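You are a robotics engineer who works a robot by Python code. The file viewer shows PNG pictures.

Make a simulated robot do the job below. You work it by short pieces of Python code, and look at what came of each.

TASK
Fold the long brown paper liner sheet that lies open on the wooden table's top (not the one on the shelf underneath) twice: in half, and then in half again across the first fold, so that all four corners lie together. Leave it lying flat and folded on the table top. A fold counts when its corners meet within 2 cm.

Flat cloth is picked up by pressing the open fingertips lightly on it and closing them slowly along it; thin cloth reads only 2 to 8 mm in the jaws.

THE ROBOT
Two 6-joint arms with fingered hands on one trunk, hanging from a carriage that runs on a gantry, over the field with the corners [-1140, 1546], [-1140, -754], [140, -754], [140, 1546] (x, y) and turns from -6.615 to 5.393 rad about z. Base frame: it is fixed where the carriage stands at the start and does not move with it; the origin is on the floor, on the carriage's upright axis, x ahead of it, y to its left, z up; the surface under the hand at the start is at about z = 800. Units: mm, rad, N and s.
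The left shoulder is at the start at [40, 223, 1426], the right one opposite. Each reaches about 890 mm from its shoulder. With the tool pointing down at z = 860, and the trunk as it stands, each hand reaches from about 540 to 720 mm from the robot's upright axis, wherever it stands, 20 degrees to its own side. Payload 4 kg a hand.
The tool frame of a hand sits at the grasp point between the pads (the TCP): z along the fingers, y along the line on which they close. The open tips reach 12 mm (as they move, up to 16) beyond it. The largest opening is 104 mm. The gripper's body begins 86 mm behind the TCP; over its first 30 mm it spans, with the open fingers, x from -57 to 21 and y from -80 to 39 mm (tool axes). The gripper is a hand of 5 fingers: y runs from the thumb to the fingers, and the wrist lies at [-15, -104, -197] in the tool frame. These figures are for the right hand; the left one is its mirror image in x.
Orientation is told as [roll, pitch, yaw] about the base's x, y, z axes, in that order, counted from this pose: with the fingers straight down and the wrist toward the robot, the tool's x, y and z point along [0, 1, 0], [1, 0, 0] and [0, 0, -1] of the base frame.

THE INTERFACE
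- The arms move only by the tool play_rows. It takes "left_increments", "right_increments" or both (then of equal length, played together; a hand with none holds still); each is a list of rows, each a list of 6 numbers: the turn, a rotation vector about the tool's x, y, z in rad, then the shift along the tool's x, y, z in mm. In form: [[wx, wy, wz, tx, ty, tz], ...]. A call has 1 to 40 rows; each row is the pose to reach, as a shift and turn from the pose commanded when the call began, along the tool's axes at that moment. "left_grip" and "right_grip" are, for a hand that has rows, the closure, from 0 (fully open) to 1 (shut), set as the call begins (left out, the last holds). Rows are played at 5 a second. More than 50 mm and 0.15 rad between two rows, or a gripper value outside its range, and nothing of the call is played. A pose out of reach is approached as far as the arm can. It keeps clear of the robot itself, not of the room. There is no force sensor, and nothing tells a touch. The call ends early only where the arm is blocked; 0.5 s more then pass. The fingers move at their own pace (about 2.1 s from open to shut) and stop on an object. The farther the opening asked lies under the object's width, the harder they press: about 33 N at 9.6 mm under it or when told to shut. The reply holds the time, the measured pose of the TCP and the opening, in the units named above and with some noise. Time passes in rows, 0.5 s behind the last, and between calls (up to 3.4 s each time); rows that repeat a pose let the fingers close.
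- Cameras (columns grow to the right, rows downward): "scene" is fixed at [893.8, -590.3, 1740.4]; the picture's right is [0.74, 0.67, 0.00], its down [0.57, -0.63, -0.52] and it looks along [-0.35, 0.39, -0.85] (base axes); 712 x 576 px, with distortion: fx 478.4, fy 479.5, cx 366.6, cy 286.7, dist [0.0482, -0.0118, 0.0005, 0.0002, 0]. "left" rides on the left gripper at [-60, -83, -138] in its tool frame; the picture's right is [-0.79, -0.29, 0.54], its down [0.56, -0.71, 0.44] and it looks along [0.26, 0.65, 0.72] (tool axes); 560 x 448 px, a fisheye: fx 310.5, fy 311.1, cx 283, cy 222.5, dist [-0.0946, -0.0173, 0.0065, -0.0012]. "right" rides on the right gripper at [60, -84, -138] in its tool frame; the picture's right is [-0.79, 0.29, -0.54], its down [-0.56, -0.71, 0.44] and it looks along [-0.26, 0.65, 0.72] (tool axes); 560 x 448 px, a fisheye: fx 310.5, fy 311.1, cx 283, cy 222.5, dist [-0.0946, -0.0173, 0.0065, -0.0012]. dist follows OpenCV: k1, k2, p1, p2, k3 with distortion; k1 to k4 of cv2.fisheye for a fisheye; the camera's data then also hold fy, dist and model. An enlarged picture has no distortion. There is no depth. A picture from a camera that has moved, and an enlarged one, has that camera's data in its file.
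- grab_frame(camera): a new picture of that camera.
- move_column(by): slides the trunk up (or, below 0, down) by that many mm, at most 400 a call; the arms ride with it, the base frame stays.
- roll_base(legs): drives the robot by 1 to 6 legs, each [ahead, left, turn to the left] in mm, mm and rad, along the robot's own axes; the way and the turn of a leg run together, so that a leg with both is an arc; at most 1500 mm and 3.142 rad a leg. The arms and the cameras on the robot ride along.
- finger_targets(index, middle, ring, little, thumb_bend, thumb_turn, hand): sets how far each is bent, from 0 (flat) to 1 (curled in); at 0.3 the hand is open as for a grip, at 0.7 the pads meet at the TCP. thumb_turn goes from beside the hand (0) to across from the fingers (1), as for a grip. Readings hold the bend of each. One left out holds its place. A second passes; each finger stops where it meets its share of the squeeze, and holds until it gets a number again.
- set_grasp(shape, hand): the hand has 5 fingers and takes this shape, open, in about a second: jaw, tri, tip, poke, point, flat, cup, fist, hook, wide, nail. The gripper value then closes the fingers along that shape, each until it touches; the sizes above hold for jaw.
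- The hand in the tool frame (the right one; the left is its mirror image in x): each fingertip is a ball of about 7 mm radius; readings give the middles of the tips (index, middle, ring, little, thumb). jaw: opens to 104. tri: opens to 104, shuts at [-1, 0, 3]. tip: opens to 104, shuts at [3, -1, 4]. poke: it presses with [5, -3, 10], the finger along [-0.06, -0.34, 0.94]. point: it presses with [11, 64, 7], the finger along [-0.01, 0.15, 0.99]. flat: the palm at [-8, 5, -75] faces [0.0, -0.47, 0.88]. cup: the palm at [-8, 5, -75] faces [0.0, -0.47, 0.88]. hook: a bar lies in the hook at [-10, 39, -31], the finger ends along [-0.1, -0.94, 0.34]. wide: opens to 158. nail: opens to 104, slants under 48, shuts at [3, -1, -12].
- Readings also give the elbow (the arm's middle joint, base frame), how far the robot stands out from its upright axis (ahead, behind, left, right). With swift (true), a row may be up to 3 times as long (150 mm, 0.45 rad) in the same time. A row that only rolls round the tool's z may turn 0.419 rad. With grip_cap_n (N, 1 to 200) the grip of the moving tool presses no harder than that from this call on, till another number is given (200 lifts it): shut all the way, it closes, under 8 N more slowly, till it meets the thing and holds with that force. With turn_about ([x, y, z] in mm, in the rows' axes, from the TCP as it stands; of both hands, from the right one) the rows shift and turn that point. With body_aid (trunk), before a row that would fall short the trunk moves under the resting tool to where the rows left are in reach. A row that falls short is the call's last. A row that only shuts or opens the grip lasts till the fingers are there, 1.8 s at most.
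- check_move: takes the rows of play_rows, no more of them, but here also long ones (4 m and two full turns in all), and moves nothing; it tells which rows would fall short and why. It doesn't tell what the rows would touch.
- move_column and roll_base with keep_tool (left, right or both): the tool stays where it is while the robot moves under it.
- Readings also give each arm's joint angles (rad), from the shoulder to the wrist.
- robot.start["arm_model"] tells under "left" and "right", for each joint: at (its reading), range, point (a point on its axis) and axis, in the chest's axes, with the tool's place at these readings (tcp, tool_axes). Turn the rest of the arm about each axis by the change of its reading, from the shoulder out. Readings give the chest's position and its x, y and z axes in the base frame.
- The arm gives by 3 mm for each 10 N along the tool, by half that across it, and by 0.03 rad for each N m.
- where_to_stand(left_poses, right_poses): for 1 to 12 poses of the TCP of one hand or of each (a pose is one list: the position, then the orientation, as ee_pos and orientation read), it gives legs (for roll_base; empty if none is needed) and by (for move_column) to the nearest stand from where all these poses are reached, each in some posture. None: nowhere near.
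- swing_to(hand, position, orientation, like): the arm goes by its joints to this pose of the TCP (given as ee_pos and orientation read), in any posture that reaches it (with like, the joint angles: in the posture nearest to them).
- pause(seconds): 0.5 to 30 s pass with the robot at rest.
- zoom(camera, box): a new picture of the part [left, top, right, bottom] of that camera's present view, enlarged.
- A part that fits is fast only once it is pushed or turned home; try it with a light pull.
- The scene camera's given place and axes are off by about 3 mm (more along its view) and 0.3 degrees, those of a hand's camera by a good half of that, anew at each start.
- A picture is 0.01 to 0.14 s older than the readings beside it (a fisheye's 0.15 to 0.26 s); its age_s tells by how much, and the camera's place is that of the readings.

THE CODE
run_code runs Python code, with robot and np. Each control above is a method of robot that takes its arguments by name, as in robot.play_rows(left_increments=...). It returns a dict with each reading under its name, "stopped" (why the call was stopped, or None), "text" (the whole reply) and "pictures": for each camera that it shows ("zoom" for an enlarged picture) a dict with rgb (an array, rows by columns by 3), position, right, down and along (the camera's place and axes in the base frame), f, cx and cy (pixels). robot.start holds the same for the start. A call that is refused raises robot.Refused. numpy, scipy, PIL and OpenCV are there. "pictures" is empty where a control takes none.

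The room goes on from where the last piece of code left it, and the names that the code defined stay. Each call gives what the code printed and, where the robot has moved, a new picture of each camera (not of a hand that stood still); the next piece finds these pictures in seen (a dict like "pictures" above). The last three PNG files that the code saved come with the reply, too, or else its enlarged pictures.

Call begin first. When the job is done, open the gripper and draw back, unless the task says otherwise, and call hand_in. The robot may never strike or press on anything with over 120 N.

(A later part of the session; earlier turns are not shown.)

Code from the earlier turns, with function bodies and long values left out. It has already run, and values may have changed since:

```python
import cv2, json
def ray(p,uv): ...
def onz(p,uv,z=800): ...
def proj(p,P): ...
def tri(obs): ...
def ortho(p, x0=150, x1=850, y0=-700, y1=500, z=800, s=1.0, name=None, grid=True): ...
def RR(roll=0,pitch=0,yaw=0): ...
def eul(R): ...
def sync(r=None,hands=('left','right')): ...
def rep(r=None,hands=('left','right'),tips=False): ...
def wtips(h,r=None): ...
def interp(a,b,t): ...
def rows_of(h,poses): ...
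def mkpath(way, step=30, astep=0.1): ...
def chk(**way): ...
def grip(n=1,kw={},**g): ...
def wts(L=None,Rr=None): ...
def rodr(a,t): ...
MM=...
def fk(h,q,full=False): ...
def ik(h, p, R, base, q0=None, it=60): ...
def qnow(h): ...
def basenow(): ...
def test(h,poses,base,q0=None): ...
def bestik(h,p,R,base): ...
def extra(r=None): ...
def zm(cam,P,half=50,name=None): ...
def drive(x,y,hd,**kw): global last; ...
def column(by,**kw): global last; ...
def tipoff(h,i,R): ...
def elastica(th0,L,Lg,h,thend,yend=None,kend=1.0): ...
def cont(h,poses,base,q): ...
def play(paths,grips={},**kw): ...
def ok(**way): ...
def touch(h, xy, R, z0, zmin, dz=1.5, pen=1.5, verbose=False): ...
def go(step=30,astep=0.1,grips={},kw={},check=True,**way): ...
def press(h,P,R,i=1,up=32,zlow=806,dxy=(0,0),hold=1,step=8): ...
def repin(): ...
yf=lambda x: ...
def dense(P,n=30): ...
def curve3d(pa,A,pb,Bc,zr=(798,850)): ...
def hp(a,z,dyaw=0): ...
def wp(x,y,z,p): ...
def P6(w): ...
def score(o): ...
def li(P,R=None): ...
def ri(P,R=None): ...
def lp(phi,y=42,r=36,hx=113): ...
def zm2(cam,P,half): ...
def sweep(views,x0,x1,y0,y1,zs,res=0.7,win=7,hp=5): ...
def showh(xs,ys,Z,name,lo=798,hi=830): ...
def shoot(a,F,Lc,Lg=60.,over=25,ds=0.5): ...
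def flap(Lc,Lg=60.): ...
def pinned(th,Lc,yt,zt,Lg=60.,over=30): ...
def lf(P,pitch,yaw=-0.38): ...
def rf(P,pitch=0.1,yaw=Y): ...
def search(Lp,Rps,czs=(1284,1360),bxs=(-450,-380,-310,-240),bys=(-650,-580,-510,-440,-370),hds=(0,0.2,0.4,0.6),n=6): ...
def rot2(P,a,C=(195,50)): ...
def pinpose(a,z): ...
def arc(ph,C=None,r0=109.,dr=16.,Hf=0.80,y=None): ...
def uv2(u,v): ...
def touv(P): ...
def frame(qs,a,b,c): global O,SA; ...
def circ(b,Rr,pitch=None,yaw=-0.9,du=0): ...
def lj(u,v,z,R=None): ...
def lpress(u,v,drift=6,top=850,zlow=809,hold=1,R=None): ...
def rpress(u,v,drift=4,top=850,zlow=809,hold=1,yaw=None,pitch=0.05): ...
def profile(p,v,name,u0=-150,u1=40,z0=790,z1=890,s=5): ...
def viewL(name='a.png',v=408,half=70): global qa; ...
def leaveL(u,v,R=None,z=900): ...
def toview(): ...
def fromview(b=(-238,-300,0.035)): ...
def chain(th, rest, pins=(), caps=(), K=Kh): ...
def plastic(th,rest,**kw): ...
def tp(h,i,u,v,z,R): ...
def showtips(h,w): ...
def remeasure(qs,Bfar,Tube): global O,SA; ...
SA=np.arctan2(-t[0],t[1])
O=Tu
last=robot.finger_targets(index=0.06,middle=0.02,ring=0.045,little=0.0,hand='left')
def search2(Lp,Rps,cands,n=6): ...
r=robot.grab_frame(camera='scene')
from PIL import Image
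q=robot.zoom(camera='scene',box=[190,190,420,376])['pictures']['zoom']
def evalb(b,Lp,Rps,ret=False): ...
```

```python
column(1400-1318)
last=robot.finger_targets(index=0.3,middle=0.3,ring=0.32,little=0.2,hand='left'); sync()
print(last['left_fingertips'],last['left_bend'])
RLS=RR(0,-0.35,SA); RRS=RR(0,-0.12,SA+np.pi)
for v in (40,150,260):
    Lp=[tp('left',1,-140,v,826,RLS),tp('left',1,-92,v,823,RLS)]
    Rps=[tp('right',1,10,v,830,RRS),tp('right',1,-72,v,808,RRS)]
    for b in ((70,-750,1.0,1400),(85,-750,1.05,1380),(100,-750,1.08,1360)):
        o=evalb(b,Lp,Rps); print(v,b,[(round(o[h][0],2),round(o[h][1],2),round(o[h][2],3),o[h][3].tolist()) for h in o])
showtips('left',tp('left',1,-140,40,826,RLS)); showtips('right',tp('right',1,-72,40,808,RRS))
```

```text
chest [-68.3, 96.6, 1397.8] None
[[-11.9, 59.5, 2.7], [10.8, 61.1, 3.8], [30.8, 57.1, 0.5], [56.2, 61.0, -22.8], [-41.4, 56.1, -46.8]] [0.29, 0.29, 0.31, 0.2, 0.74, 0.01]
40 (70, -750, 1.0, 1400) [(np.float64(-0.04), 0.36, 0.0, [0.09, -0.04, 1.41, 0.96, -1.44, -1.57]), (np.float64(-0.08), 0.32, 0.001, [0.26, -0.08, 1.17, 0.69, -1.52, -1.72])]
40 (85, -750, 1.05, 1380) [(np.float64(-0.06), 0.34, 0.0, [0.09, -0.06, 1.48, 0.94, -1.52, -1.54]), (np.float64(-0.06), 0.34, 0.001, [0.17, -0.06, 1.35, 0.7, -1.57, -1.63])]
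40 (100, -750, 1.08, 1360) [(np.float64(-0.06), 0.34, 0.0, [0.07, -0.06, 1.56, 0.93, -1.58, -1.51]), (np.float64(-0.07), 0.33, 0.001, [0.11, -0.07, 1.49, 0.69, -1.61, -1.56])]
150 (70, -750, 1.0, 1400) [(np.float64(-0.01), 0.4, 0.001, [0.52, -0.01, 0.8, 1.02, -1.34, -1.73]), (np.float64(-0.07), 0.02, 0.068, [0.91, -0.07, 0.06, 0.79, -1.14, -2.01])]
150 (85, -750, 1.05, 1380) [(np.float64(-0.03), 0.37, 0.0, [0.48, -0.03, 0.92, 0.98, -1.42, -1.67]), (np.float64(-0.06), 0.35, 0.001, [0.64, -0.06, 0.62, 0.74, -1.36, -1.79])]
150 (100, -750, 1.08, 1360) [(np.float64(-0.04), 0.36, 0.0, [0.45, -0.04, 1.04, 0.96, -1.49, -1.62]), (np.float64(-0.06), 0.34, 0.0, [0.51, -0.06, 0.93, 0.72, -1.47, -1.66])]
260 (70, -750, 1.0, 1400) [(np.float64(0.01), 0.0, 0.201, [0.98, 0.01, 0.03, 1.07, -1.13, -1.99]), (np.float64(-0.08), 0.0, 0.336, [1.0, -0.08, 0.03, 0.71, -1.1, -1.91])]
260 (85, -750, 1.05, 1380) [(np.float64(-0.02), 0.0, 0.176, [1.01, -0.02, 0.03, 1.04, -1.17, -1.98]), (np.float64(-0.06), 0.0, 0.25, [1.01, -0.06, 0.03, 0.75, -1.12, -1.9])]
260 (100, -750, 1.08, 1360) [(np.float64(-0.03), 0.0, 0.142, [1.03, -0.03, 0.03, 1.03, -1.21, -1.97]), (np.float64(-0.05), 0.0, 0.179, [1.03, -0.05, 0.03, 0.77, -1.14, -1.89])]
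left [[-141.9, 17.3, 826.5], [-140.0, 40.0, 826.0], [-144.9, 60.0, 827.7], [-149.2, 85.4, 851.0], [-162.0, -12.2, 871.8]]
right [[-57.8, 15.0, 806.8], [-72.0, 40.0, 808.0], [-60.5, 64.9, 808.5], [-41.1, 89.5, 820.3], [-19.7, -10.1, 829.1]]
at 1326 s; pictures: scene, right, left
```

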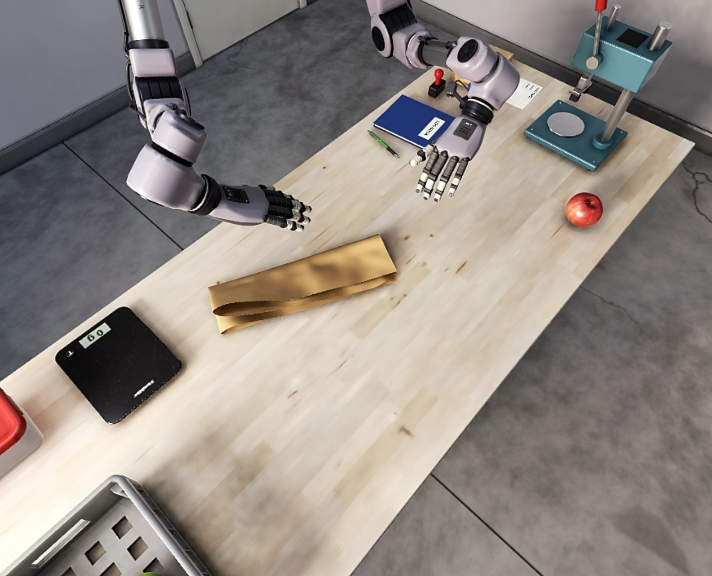

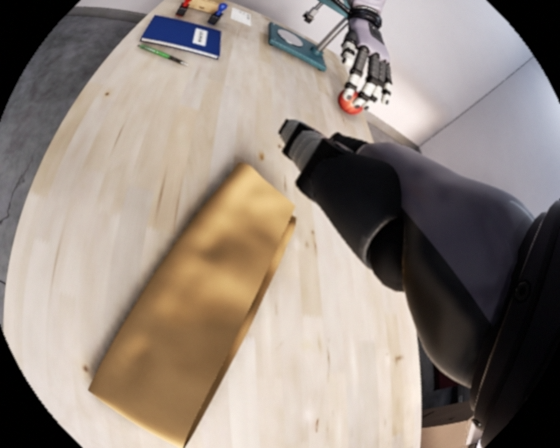

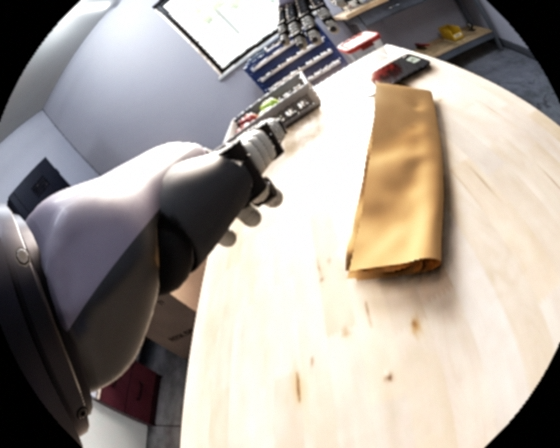

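```python
TB=(100,-750,1.08)
def tocur(w,TB,dz=0):
    bx,by,bh=last['robot x, y, heading']
    A=rodr([0,0,1],bh-TB[2])
    return (A@(w[0]-np.array([TB[0],TB[1],0]))+np.array([bx,by,dz]),A@w[1])
HL=tp('left',1,-190,80,1000,RLS); HR=tp('right',1,-10,80,1000,RRS)
a,b=tocur(HL,TB),tocur(HR,TB); print(a[0],b[0])
print(ok(left=[a],right=[b]))
go(left=[a],right=[b]); rep()
```

```text
[395.1 112.8 982.6] [ 294.3 -212.6  968.4]
every row is in reach
left [393.7 113.8 982.5] d [-1.4  1.  -0.1] ori [0.008, -0.349, -1.877] w 43.1 bend [0.3, 0.3, 0.32, 0.21, 0.74, 0.01]
right [ 294.9 -210.6  969.7] d [0.6 2.  1.3] ori [0.004, -0.121, 1.269] w 36.3 bend [0.05, 0.0, 0.03, 0.0, 0.7, 0.0]
at 1327 s; pictures: scene, right, left
```

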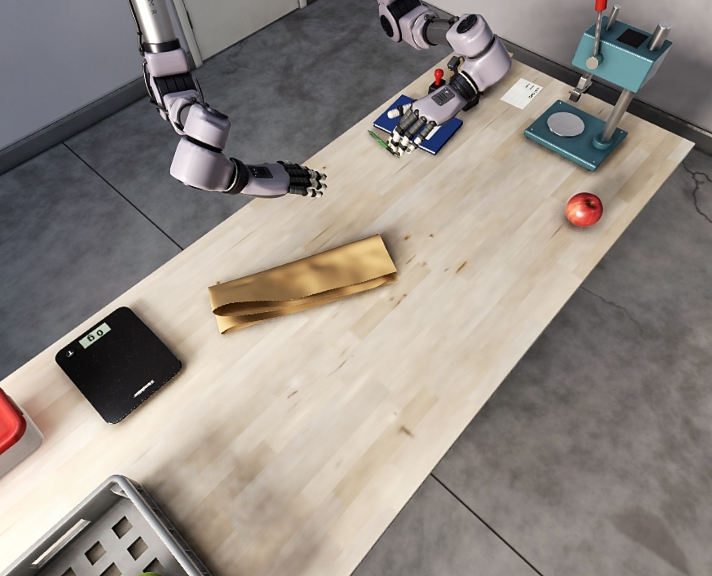

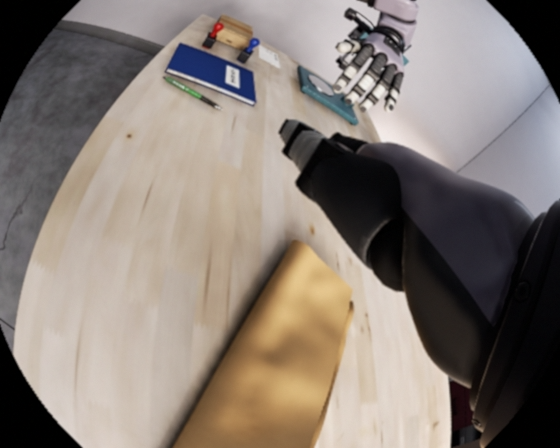

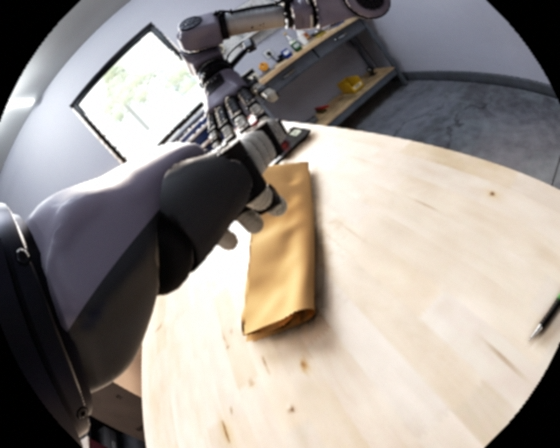

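```python
drive(-60,-748,1.08)
print(last['text'][-900:])
```

```text
base [-52.5, -749.0, 1.081] [-54.6, -748.8, 1398.2] None
1, 0.74, 0.01]
left_fingertips: [[-11.4, 58.3, 3.0], [9.9, 58.7, 4.0], [30.8, 57.1, 0.5], [56.5, 61.0, -22.3], [-41.4, 56.1, -46.8]]
left_joint angles: [0.173, 0.271, 0.0, 1.841, 1.299, -1.719, -1.154]
left_elbow: [-275.8, -487.5, 1078.2]
right_ee_pos: [308.5, -444.0, 969.8]
right_orientation: [0.005, -0.122, 2.67]
right_gripper_width: 36.3
right_shape: fingers
right_bend: [0.05, 0.0, 0.03, 0.0, 0.7, 0.0]
right_fingertips: [[15.0, 90.8, -19.7], [-10.0, 105.0, -19.2], [-34.9, 93.6, -21.1], [-59.5, 75.8, -35.1], [40.1, 55.6, -46.4]]
right_joint angles: [0.241, 0.12, 0.0, 1.824, 0.962, -1.916, -1.206]
right_elbow: [249.1, -742.8, 1074.4]
trunk travel left (down, up): [-571.0, 229.0]
robot x, y, heading: [-52.5, -749.0, 1.081]
stands out: [507.0, 94.0, 385.0, 357.0]
chest position: [-54.6, -748.8, 1398.2]
chest axes: [[0.4762, 0.8793, 0.0], [-0.8793, 0.4762, -0.0001], [-0.0001, 0.0001, 1.0]]
at 1335 s; pictures: scene, right, left
```

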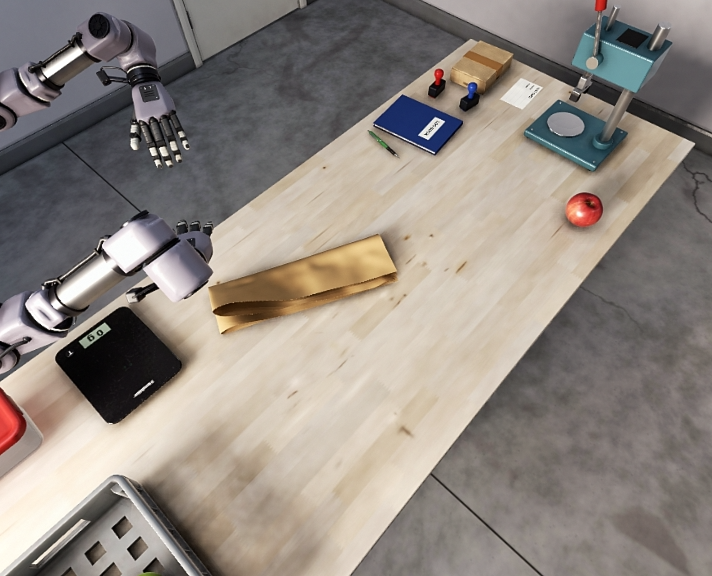

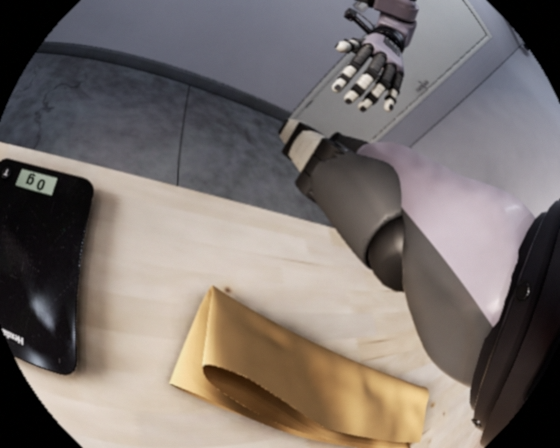

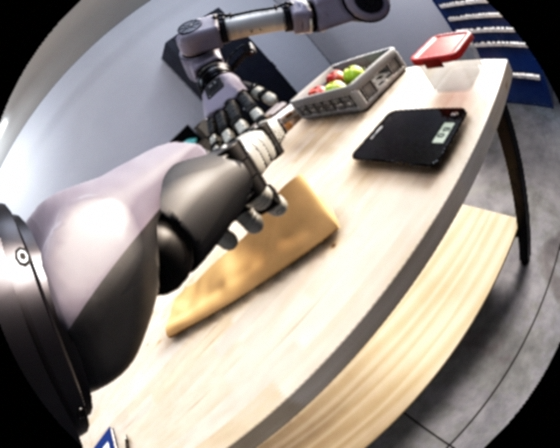

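```python
drive(100,-749,1.08)
column(1360-last['chest position'][2])
HL=tp('left',1,-190,40,900,RLS); HR=tp('right',1,70,30,900,RRS)
go(left=[HL],right=[HR]); rep()
for h in ('left','right'):
    print(h,last[h+'_elbow'])
```

```text
base [93.4, -752.1, 1.075] [95.9, -749.3, 1397.6] None
chest [95.7, -749.7, 1361.6] None
left [ 141.9 -324.4  881.7] d [ 0.2 -0.3 -1.9] ori [0.005, -0.349, -0.466] w 43.1 bend [0.3, 0.3, 0.32, 0.21, 0.74, 0.01]
right [ 512.9 -520.7  865.7] d [ 1.8  0.3 -2.7] ori [-0.003, -0.121, 2.68] w 36.3 bend [0.05, 0.0, 0.03, 0.0, 0.7, 0.0]
left [-135.2, -531.0, 1028.3]
right [444.5, -829.7, 1044.0]
at 1339 s; pictures: scene, right, left
```

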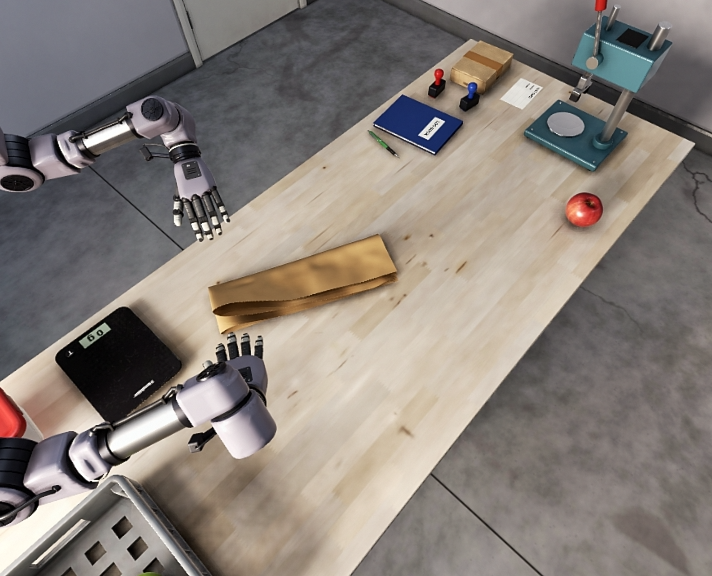

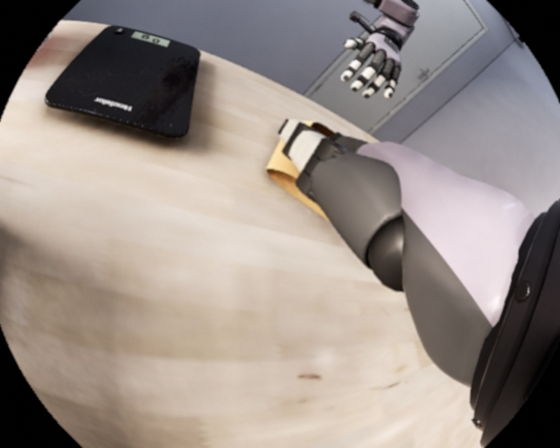

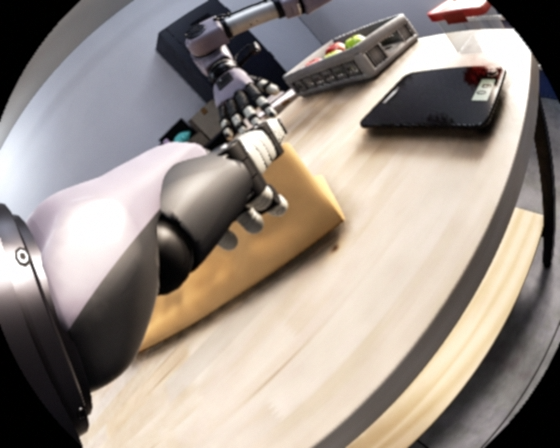

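```python
go(right=[tp('right',1,30,190,915,RRS)])
q=zm('right',np.array([*uv2(-10,70),835]),110,'/tmp/a.png')
def side(p,u,name,v0=-30,v1=300,z0=790,z1=900,s=3):
    vs=np.arange(v0,v1,1/s); zs=np.arange(z1,z0,-1/s); V,Z=np.meshgrid(vs,zs)
    n=np.array([np.cos(SA),np.sin(SA)]); t=np.array([-n[1],n[0]])
    P=np.stack([O[0]+u*n[0]+V*t[0],O[1]+u*n[1]+V*t[1],Z],-1).reshape(-1,3)
    uv=proj(p,P).astype(np.float32)
    im=cv2.remap(np.ascontiguousarray(p['rgb']),uv[:,0].reshape(V.shape),uv[:,1].reshape(V.shape),cv2.INTER_CUBIC)
    for v in range(int(np.ceil(v0/20))*20,v1,20):
        for z in range(800,z1,20): cv2.drawMarker(im,(int((v-v0)*s),int((z1-z)*s)),(0,0,255),cv2.MARKER_CROSS,5,1)
        cv2.putText(im,str(v),(int((v-v0)*s)-12,12),0,0.4,(0,0,255),1)
    for z in range(800,z1,20): cv2.putText(im,str(z),(0,int((z1-z)*s)+4),0,0.4,(0,0,255),1)
    Image.fromarray(im).save(name)
side(q,0,'/tmp/b.png')
print(touv(q['position']),q['position'])
qs=zm('scene',np.array([*uv2(-60,100),820]),70,'/tmp/c.png')
```

```text
[230.5 119.3] [ 608.  -458.5 1008.1]
at 1341 s; pictures: scene, right, a.png, b.png, c.png
```

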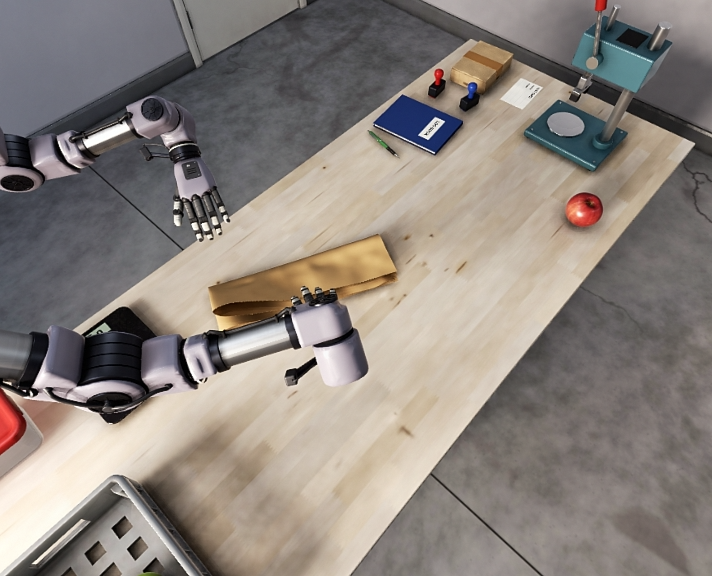

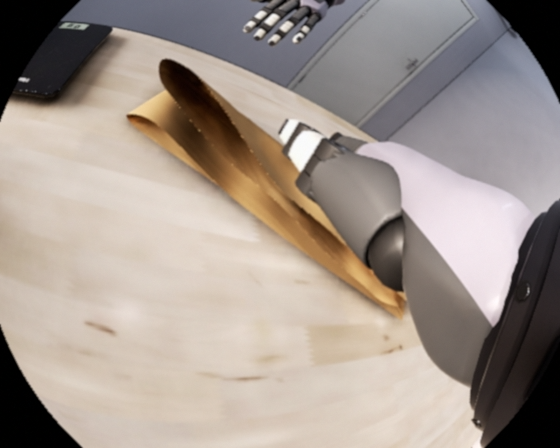

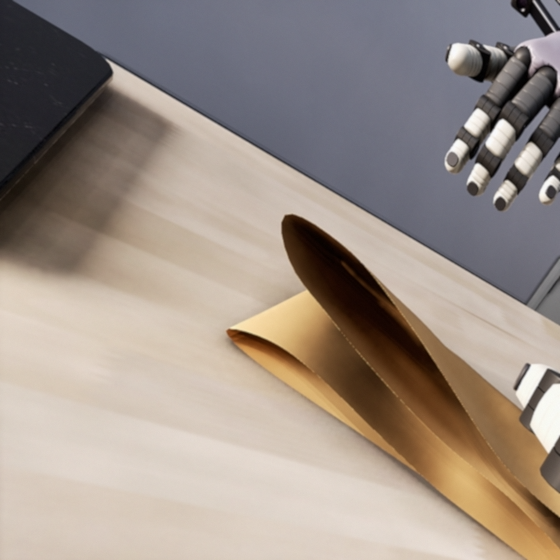

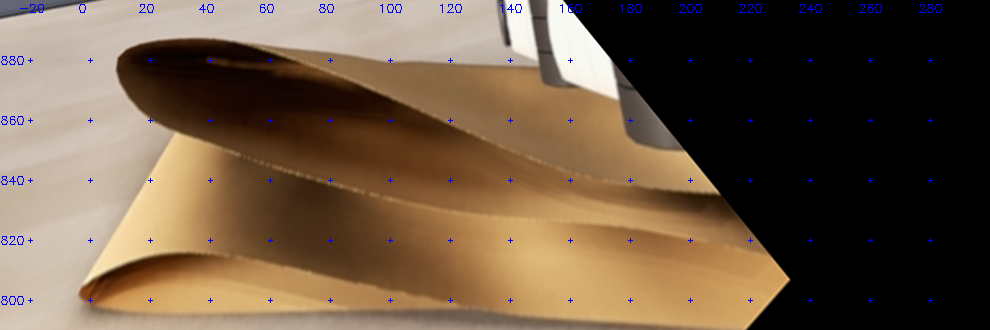

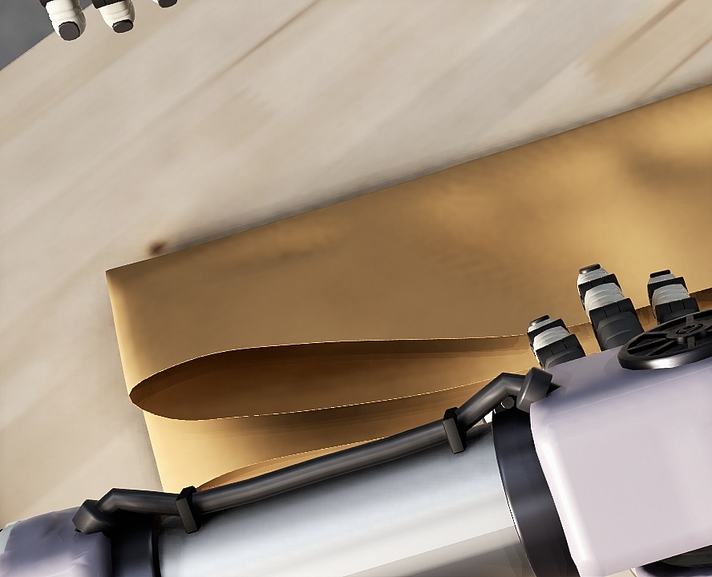

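```python
go(right=[tp('right',1,50,40,880,RRS)],left=[tp('left',1,-175,110,870,RLS)])
ql=zm('left',np.array([*uv2(-123,30),805]),60,'/tmp/a.png')
qs=zm('scene',np.array([*uv2(-70,60),820]),50,'/tmp/c.png')
print(touv(ql['position']),ql['position'])
```

```text
[-360.5   41. ] [  44.8 -263.2  952.8]
at 1343 s; pictures: scene, right, left, a.png, c.png
```

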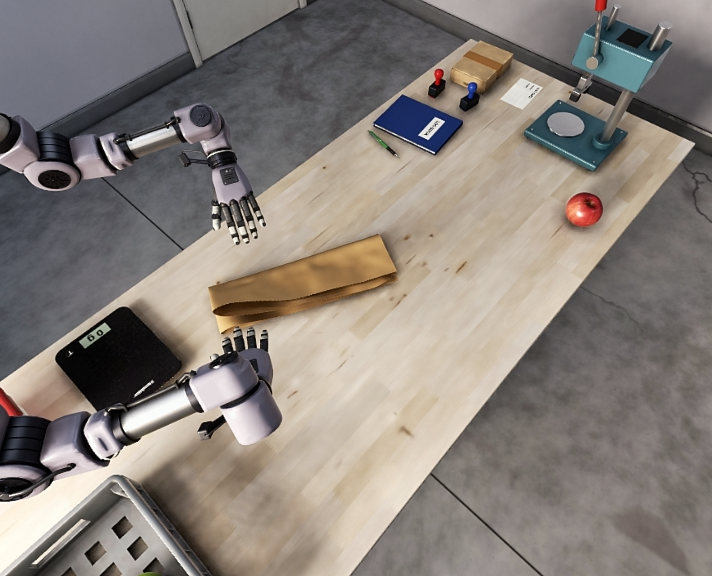

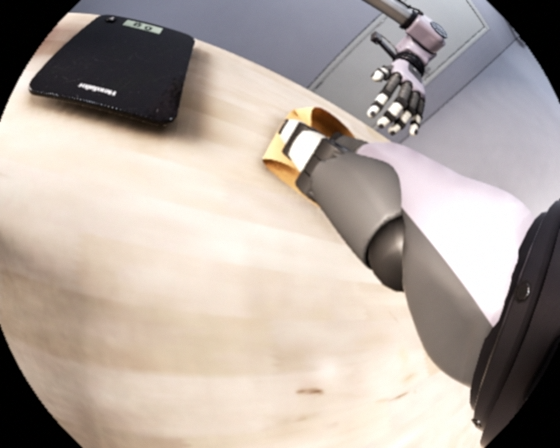

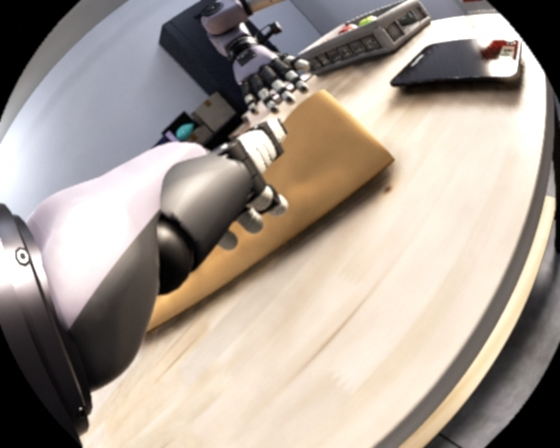

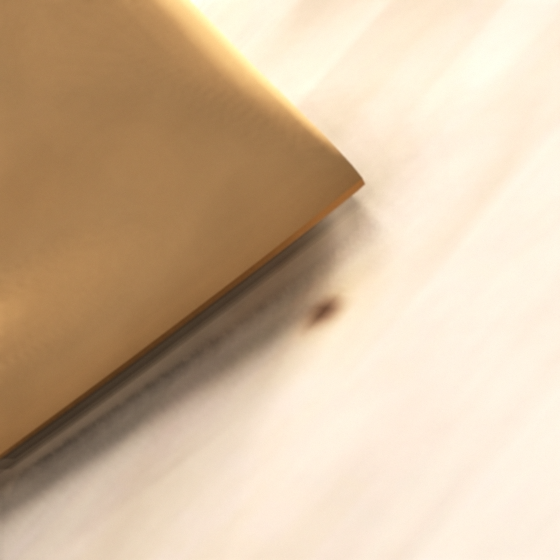

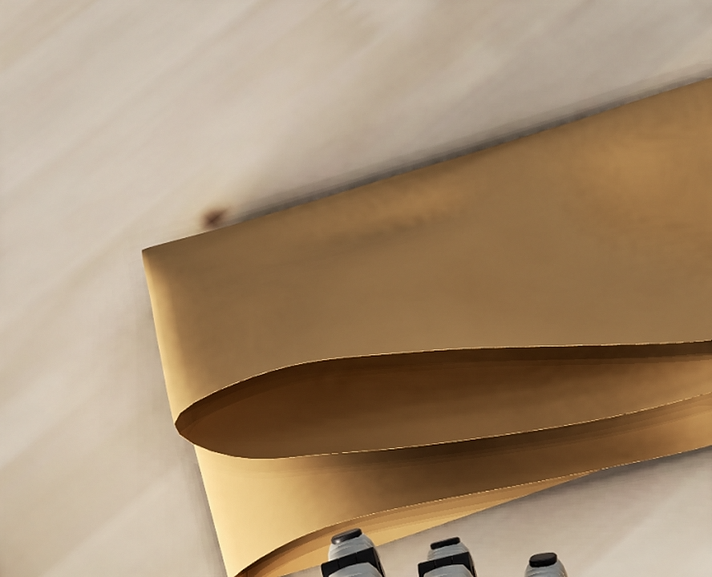

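```python
kl=onz(ql,(324,312))[0]; ks=onz(qs,(214,217))[0]; print('knot',kl,ks,kl-ks)
qs2=dict(qs); qs2['position']=np.array(qs['position'])+(kl-ks)
X,e=tri([(ql,(365,183)),(qs2,(142,250))]); print('corner',touv(X),X[2],e)
# spine line: intersect planes
def plane(p,a,b):
    n=np.cross(ray(p,a)[0],ray(p,b)[0]); n/=np.linalg.norm(n); return n,n@np.array(p['position'])
n1,d1=plane(ql,(365,183),(0,451)); n2,d2=plane(qs2,(142,250),(711,77))
t=np.array([-np.sin(SA),np.cos(SA),0])
for v in (0,50,100,150):
    X=np.linalg.solve(np.array([n1,n2,t]),[d1,d2,v+t[:2]@O]); print(v,touv(X),X[2])
print(touv(onz(ql,(0,462),800)),touv(onz(ql,(358,194),800)))
```

```text
knot [ 236.  -382.9  800. ] [ 243.4 -384.6  800. ] [-7.4  1.7 -0. ]
corner [-122.7   -2.3] 812.5396990828019 [0.28650280494714264, 0.28650280494713193]
0 [-122.8    0. ] 812.4775135955971
50 [-123.6   50. ] 811.1117392178692
100 [-124.3  100. ] 809.7459648401413
150 [-125.1  150. ] 808.3801904624132
[[-112.2   99.2]] [[-103.8   -3. ]]
at 1343 s; pictures: none, as the robot has not moved
```

```python
last=robot.finger_targets(index=0.04,middle=0.005,ring=0.04,little=0.13,hand='right'); sync(hands=('right',))
V0=35
showtips('right',tp('right',1,-72,V0,808,RRS))
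go(left=[tp('left',1,-150,V0,850,RLS)],right=[tp('right',1,35,V0,850,RRS)])
go(left=[tp('left',1,-140,V0,816,RLS),tp('left',1,-133,V0,814,RLS)],right=[tp('right',1,25,V0,832,RRS),tp('right',1,12,V0,831,RRS)],step=10)
def st():
    for h in ('left','right'):
        T=wtips(h); print(h,np.c_[touv(T),T[:,2]].round(1).tolist())
st()
qs=zm('scene',np.array([*uv2(-60,50),820]),50,'/tmp/c.png')
qr=zm('right',np.array([*uv2(-10,20),830]),70,'/tmp/a.png')
```

```text
right [[-57.8, 10.0, 806.8], [-72.0, 35.0, 808.0], [-61.4, 60.1, 806.7], [-33.5, 81.8, 811.0], [-19.7, -15.1, 829.1]]
left [[-136.4, 14.1, 814.4], [-135.7, 35.4, 813.7], [-138.4, 56.3, 816.5], [-142.6, 81.9, 839.4], [-155.5, -16.1, 860.3]]
right [[26.1, 8.5, 830.2], [11.9, 33.4, 831.3], [22.4, 58.6, 830.1], [50.2, 80.4, 834.4], [64.3, -16.5, 852.5]]
at 1346 s; pictures: scene, right, left, c.png, a.png
```

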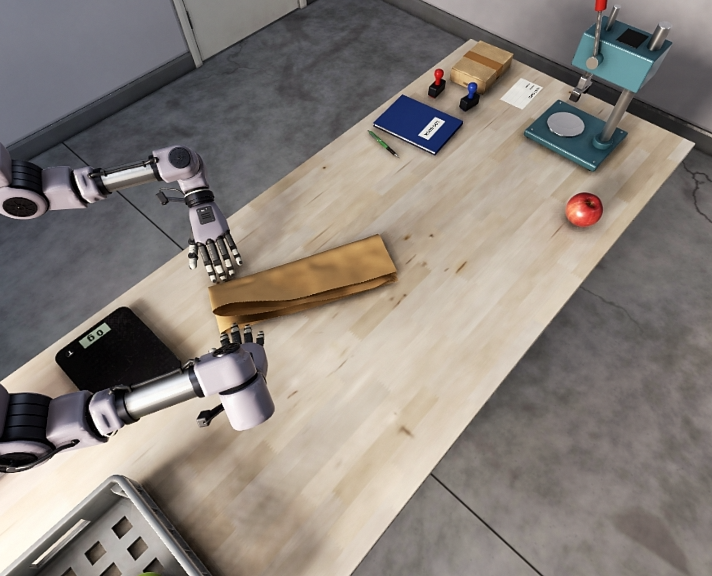

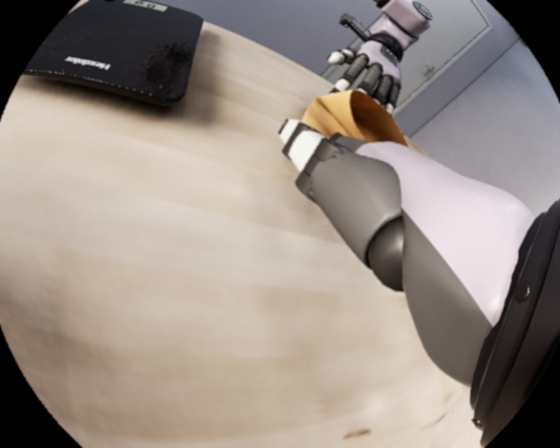

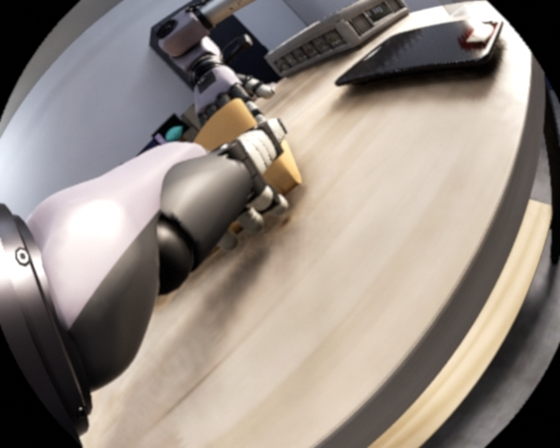

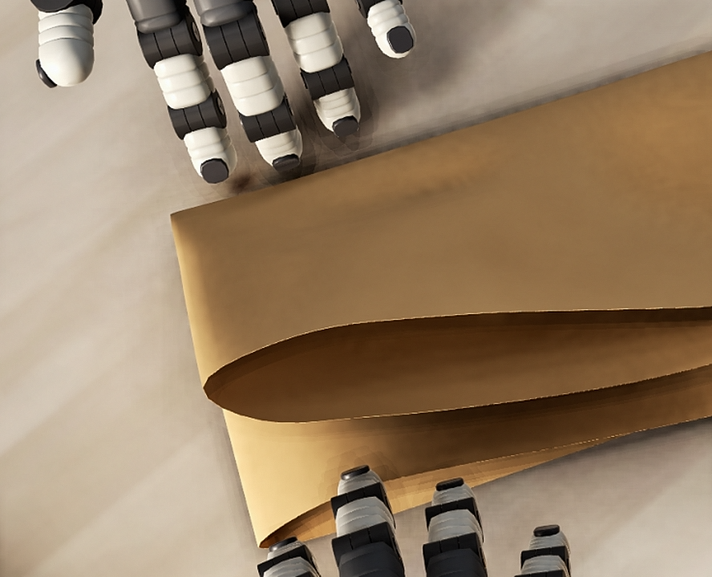

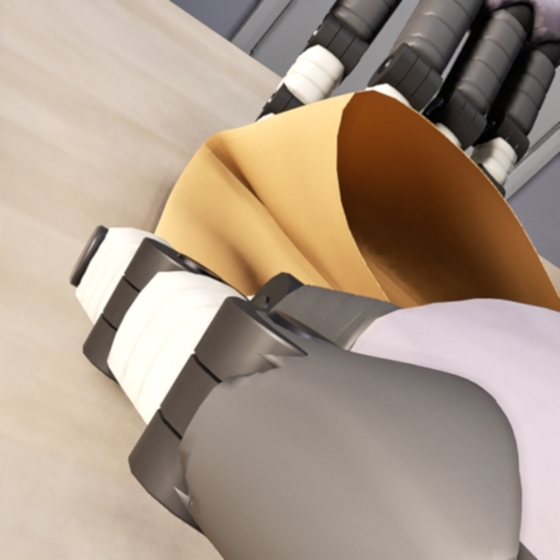

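```python
go(left=[tp('left',1,-130.5,V0,814,RLS)])
go(right=[tp('right',1,-2,V0,830,RRS),tp('right',1,-15,V0,827,RRS),tp('right',1,-36,V0,820,RRS)],step=6)
st()
qs=zm('scene',np.array([*uv2(-60,50),820]),50,'/tmp/c.png')
qr=zm('right',np.array([*uv2(-70,10),820]),60,'/tmp/a.png')
```

```text
left [[-132.8, 14.5, 814.0], [-132.1, 35.8, 813.3], [-134.8, 56.7, 816.1], [-139.0, 82.3, 839.0], [-151.9, -15.7, 859.9]]
right [[-20.5, 7.5, 819.8], [-34.8, 32.5, 821.0], [-24.2, 57.6, 819.8], [3.6, 79.4, 824.2], [17.7, -17.5, 842.1]]
at 1349 s; pictures: scene, right, c.png, a.png
```

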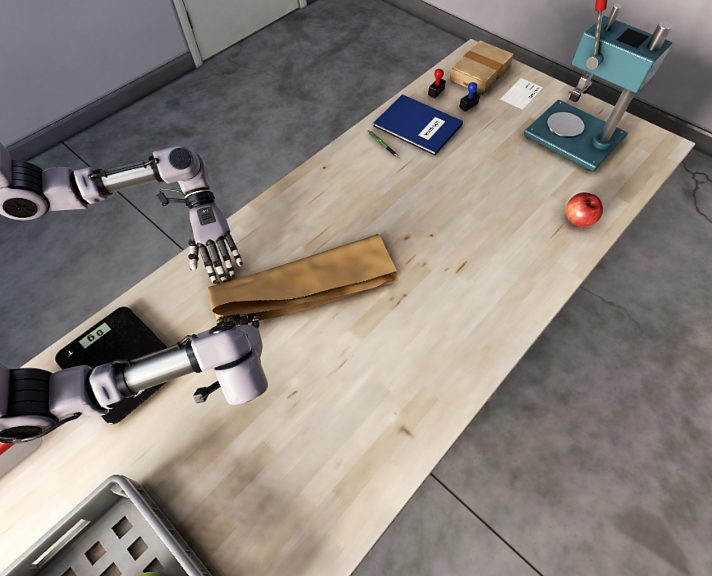

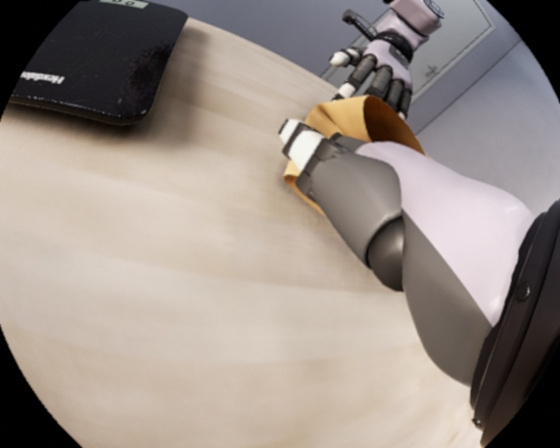

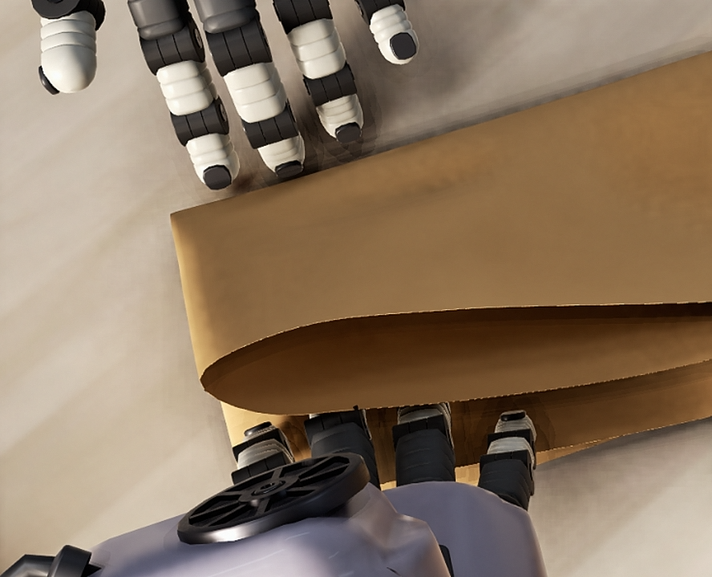

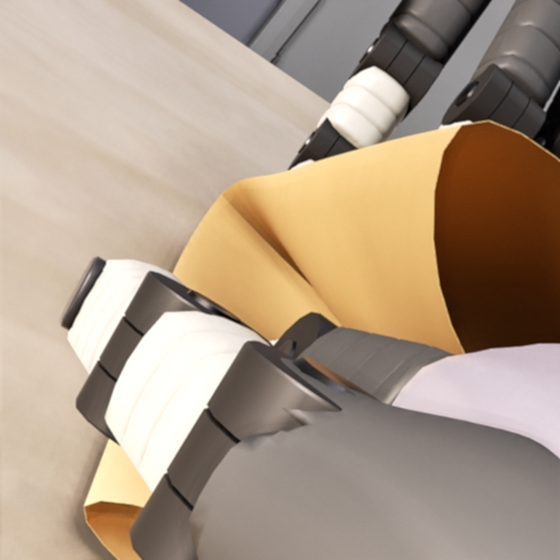

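```python
V0=40
go(right=[tp('right',1,-55,V0,816,RRS),tp('right',1,-73,V0,813,RRS)],step=6)
st()
go(right=[tp('right',1,-73,V0,810,RRS),tp('right',1,-73,V0,808,RRS),tp('right',1,-73,V0,807.5,RRS)],step=3)
st(); rep()
qs=zm('scene',np.array([*uv2(-60,50),820]),50,'/tmp/c.png')
qr=zm('right',np.array([*uv2(-70,10),820]),60,'/tmp/a.png')
```

```text
left [[-133.0, 14.4, 814.0], [-132.3, 35.7, 813.3], [-135.0, 56.6, 816.1], [-139.2, 82.2, 839.0], [-152.1, -15.7, 859.9]]
right [[-60.1, 13.3, 812.8], [-74.4, 38.2, 813.9], [-63.8, 63.4, 812.7], [-36.0, 85.2, 817.0], [-21.9, -11.7, 835.1]]
left [[-132.9, 14.6, 814.0], [-132.2, 35.9, 813.3], [-134.9, 56.8, 816.1], [-139.1, 82.4, 839.0], [-152.0, -15.6, 859.9]]
right [[-59.0, 14.7, 807.4], [-72.4, 39.4, 808.0], [-61.8, 64.5, 806.8], [-33.9, 86.2, 811.1], [-20.1, -10.8, 828.8]]
left [ 191.6 -353.7  796.9] d [-1.1  1.6 -0.7] ori [0.004, -0.35, -0.466] w 43.1 bend [0.3, 0.3, 0.32, 0.21, 0.74, 0.01]
right [ 388.1 -448.5  776.2] d [ 0.3 -0.7  0.3] ori [-0.004, -0.121, 2.677] w 36.3 bend [0.05, 0.0, 0.03, 0.12, 0.7, 0.0]
at 1353 s; pictures: scene, right, c.png, a.png
```

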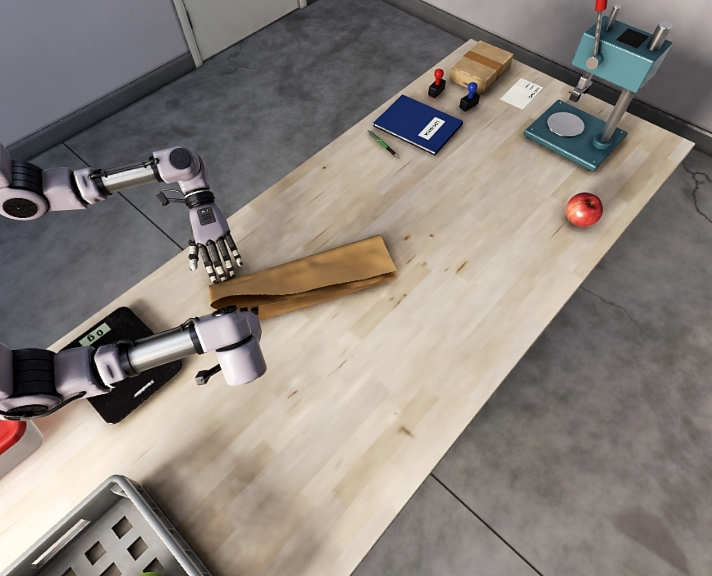

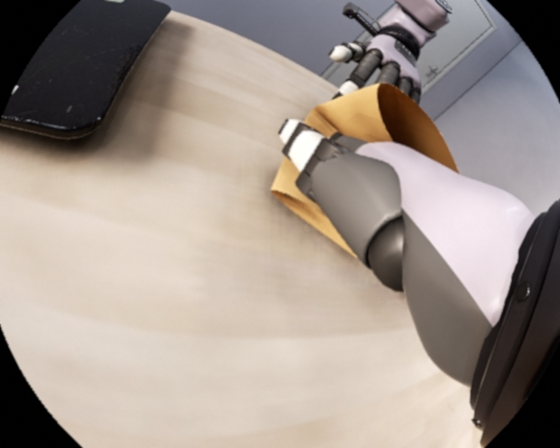

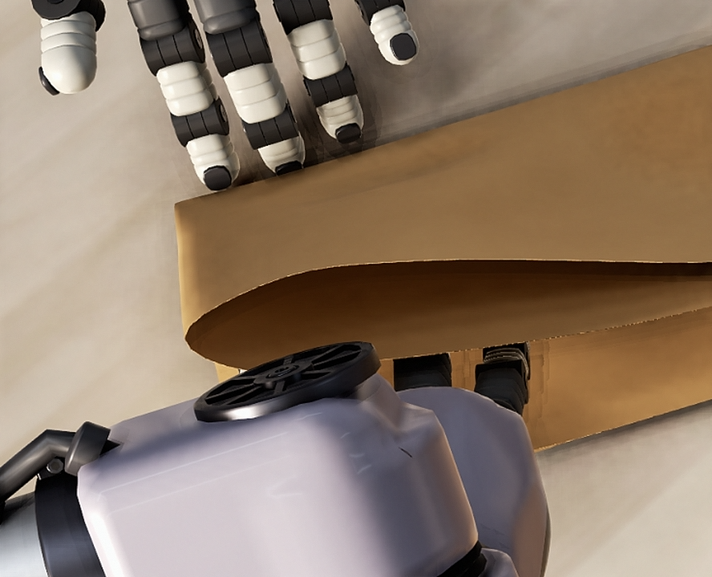

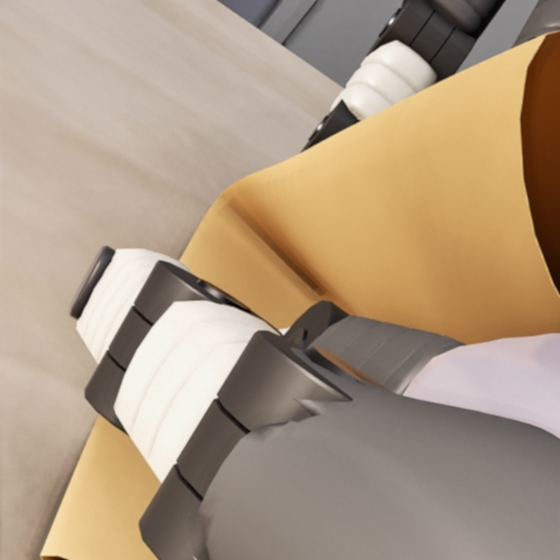

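```python
go(right=[tp('right',1,-73,V0,806.3,RRS)])
VL=36
du=1.7
arc=[(-130.5,815.5),(-127.5,819.5),(-123.5,822.5),(-119,824.5)]
go(left=[tp('left',1,u+du,VL,z,RLS) for u,z in arc],step=4)
st()
qs=zm('scene',np.array([*uv2(-60,50),820]),50,'/tmp/c.png')
qr=zm('right',np.array([*uv2(-90,10),820]),50,'/tmp/a.png')
ql=zm('left',np.array([*uv2(-115,15),815]),50,'/tmp/b.png')
```

```text
left [[-119.5, 15.8, 824.8], [-120.1, 37.3, 823.6], [-121.6, 58.0, 826.9], [-125.9, 83.6, 849.7], [-138.6, -14.4, 870.7]]
right [[-60.7, 14.7, 807.5], [-74.2, 39.5, 808.1], [-62.9, 64.7, 808.0], [-35.6, 86.2, 811.2], [-21.8, -10.8, 828.8]]
at 1356 s; pictures: scene, left, c.png, a.png, b.png
```

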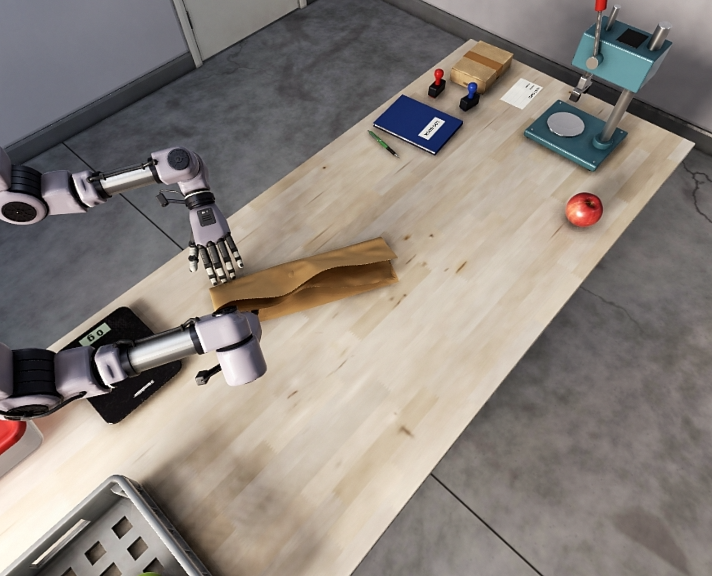

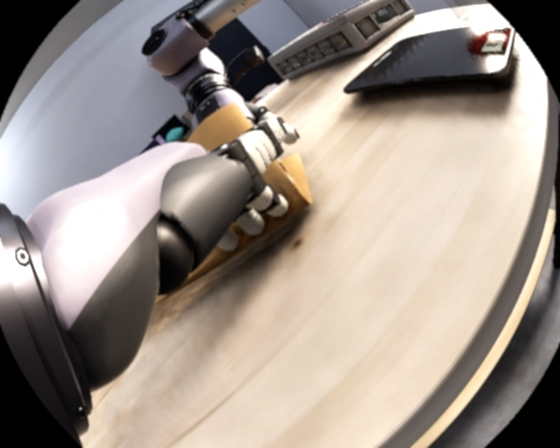

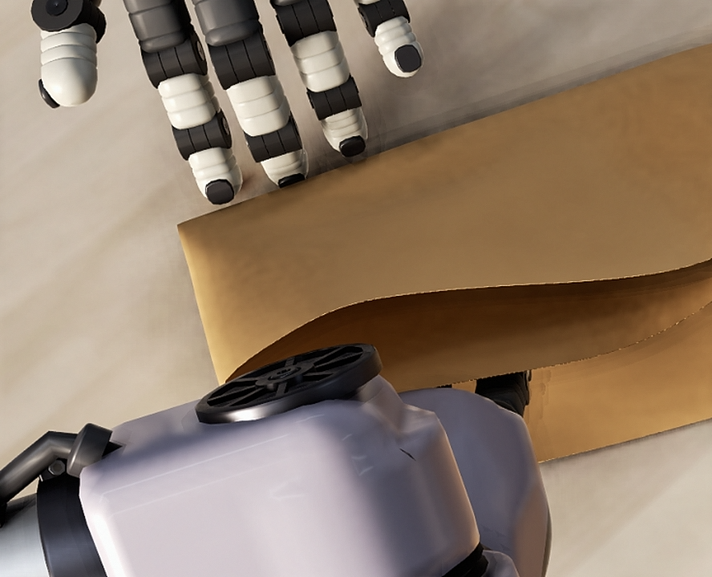

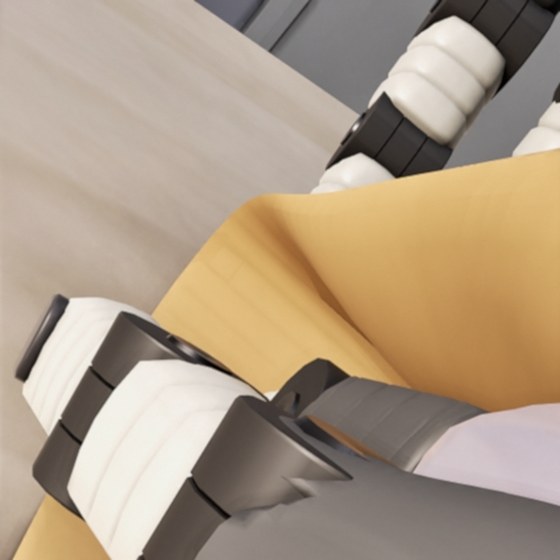

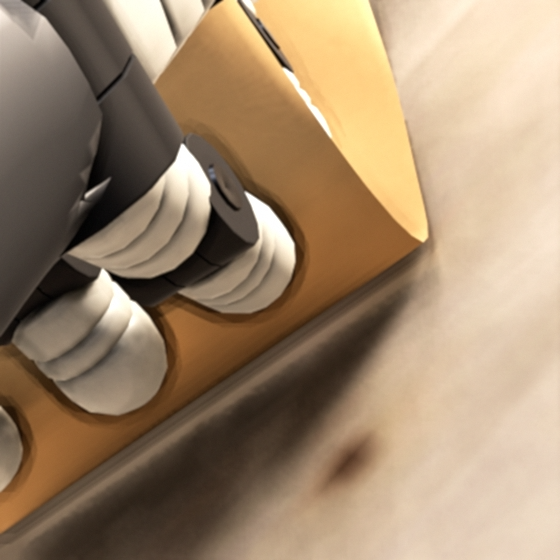

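```python
kl=onz(ql,(347,463))[0]; print('knot',kl)
print('lower boundary on table',touv(onz(ql,[(428,238),(0,533)],801)))
qs2=dict(qs); qs2['position']=np.array(qs['position'])+np.array([-7.4,1.7,0])
for a in ((428,238),(390,208),(365,180)):
    X,e=tri([(ql,a),(qs2,(177,226))]); print(a,touv(X),X[2],e)
X,e=tri([(qr,(262,195)),(qs2,(177,226))]); print('r/s',touv(X),X[2],e)
X,e=tri([(qr,(262,195)),(ql,(428,238))]); print('r/l',touv(X),X[2],e)
profile(qr,0,'/tmp/a.png',u0=-150,u1=-50,z0=790,z1=860,s=6)
profile(ql,0,'/tmp/b.png',u0=-150,u1=-50,z0=790,z1=860,s=6)
qq=zm('scene',np.array([*uv2(-60,220),820]),115,'/tmp/c.png')
```

```text
knot [ 236.1 -384.4  800. ]
lower boundary on table [[-101.7   -1. ]
 [ -99.2   76.7]]
(428, 238) [-119.3   -2.9] 810.2166572458453 [1.119340214228025, 1.1193402142281217]
(390, 208) [-115.9   -1.7] 815.0410217721007 [0.5597452423621824, 0.5597452423622368]
(365, 180) [-113.2   -1.1] 818.8862796306443 [0.5229133859507316, 0.522913385950803]
r/s [-107.6    1. ] 826.6511446824437 [0.5485127713367159, 0.5485127713366569]
r/l [-129.4   -0.6] 817.6207635368695 [5.477394782338577, 5.477394782338481]
at 1356 s; pictures: a.png, b.png, c.png
```

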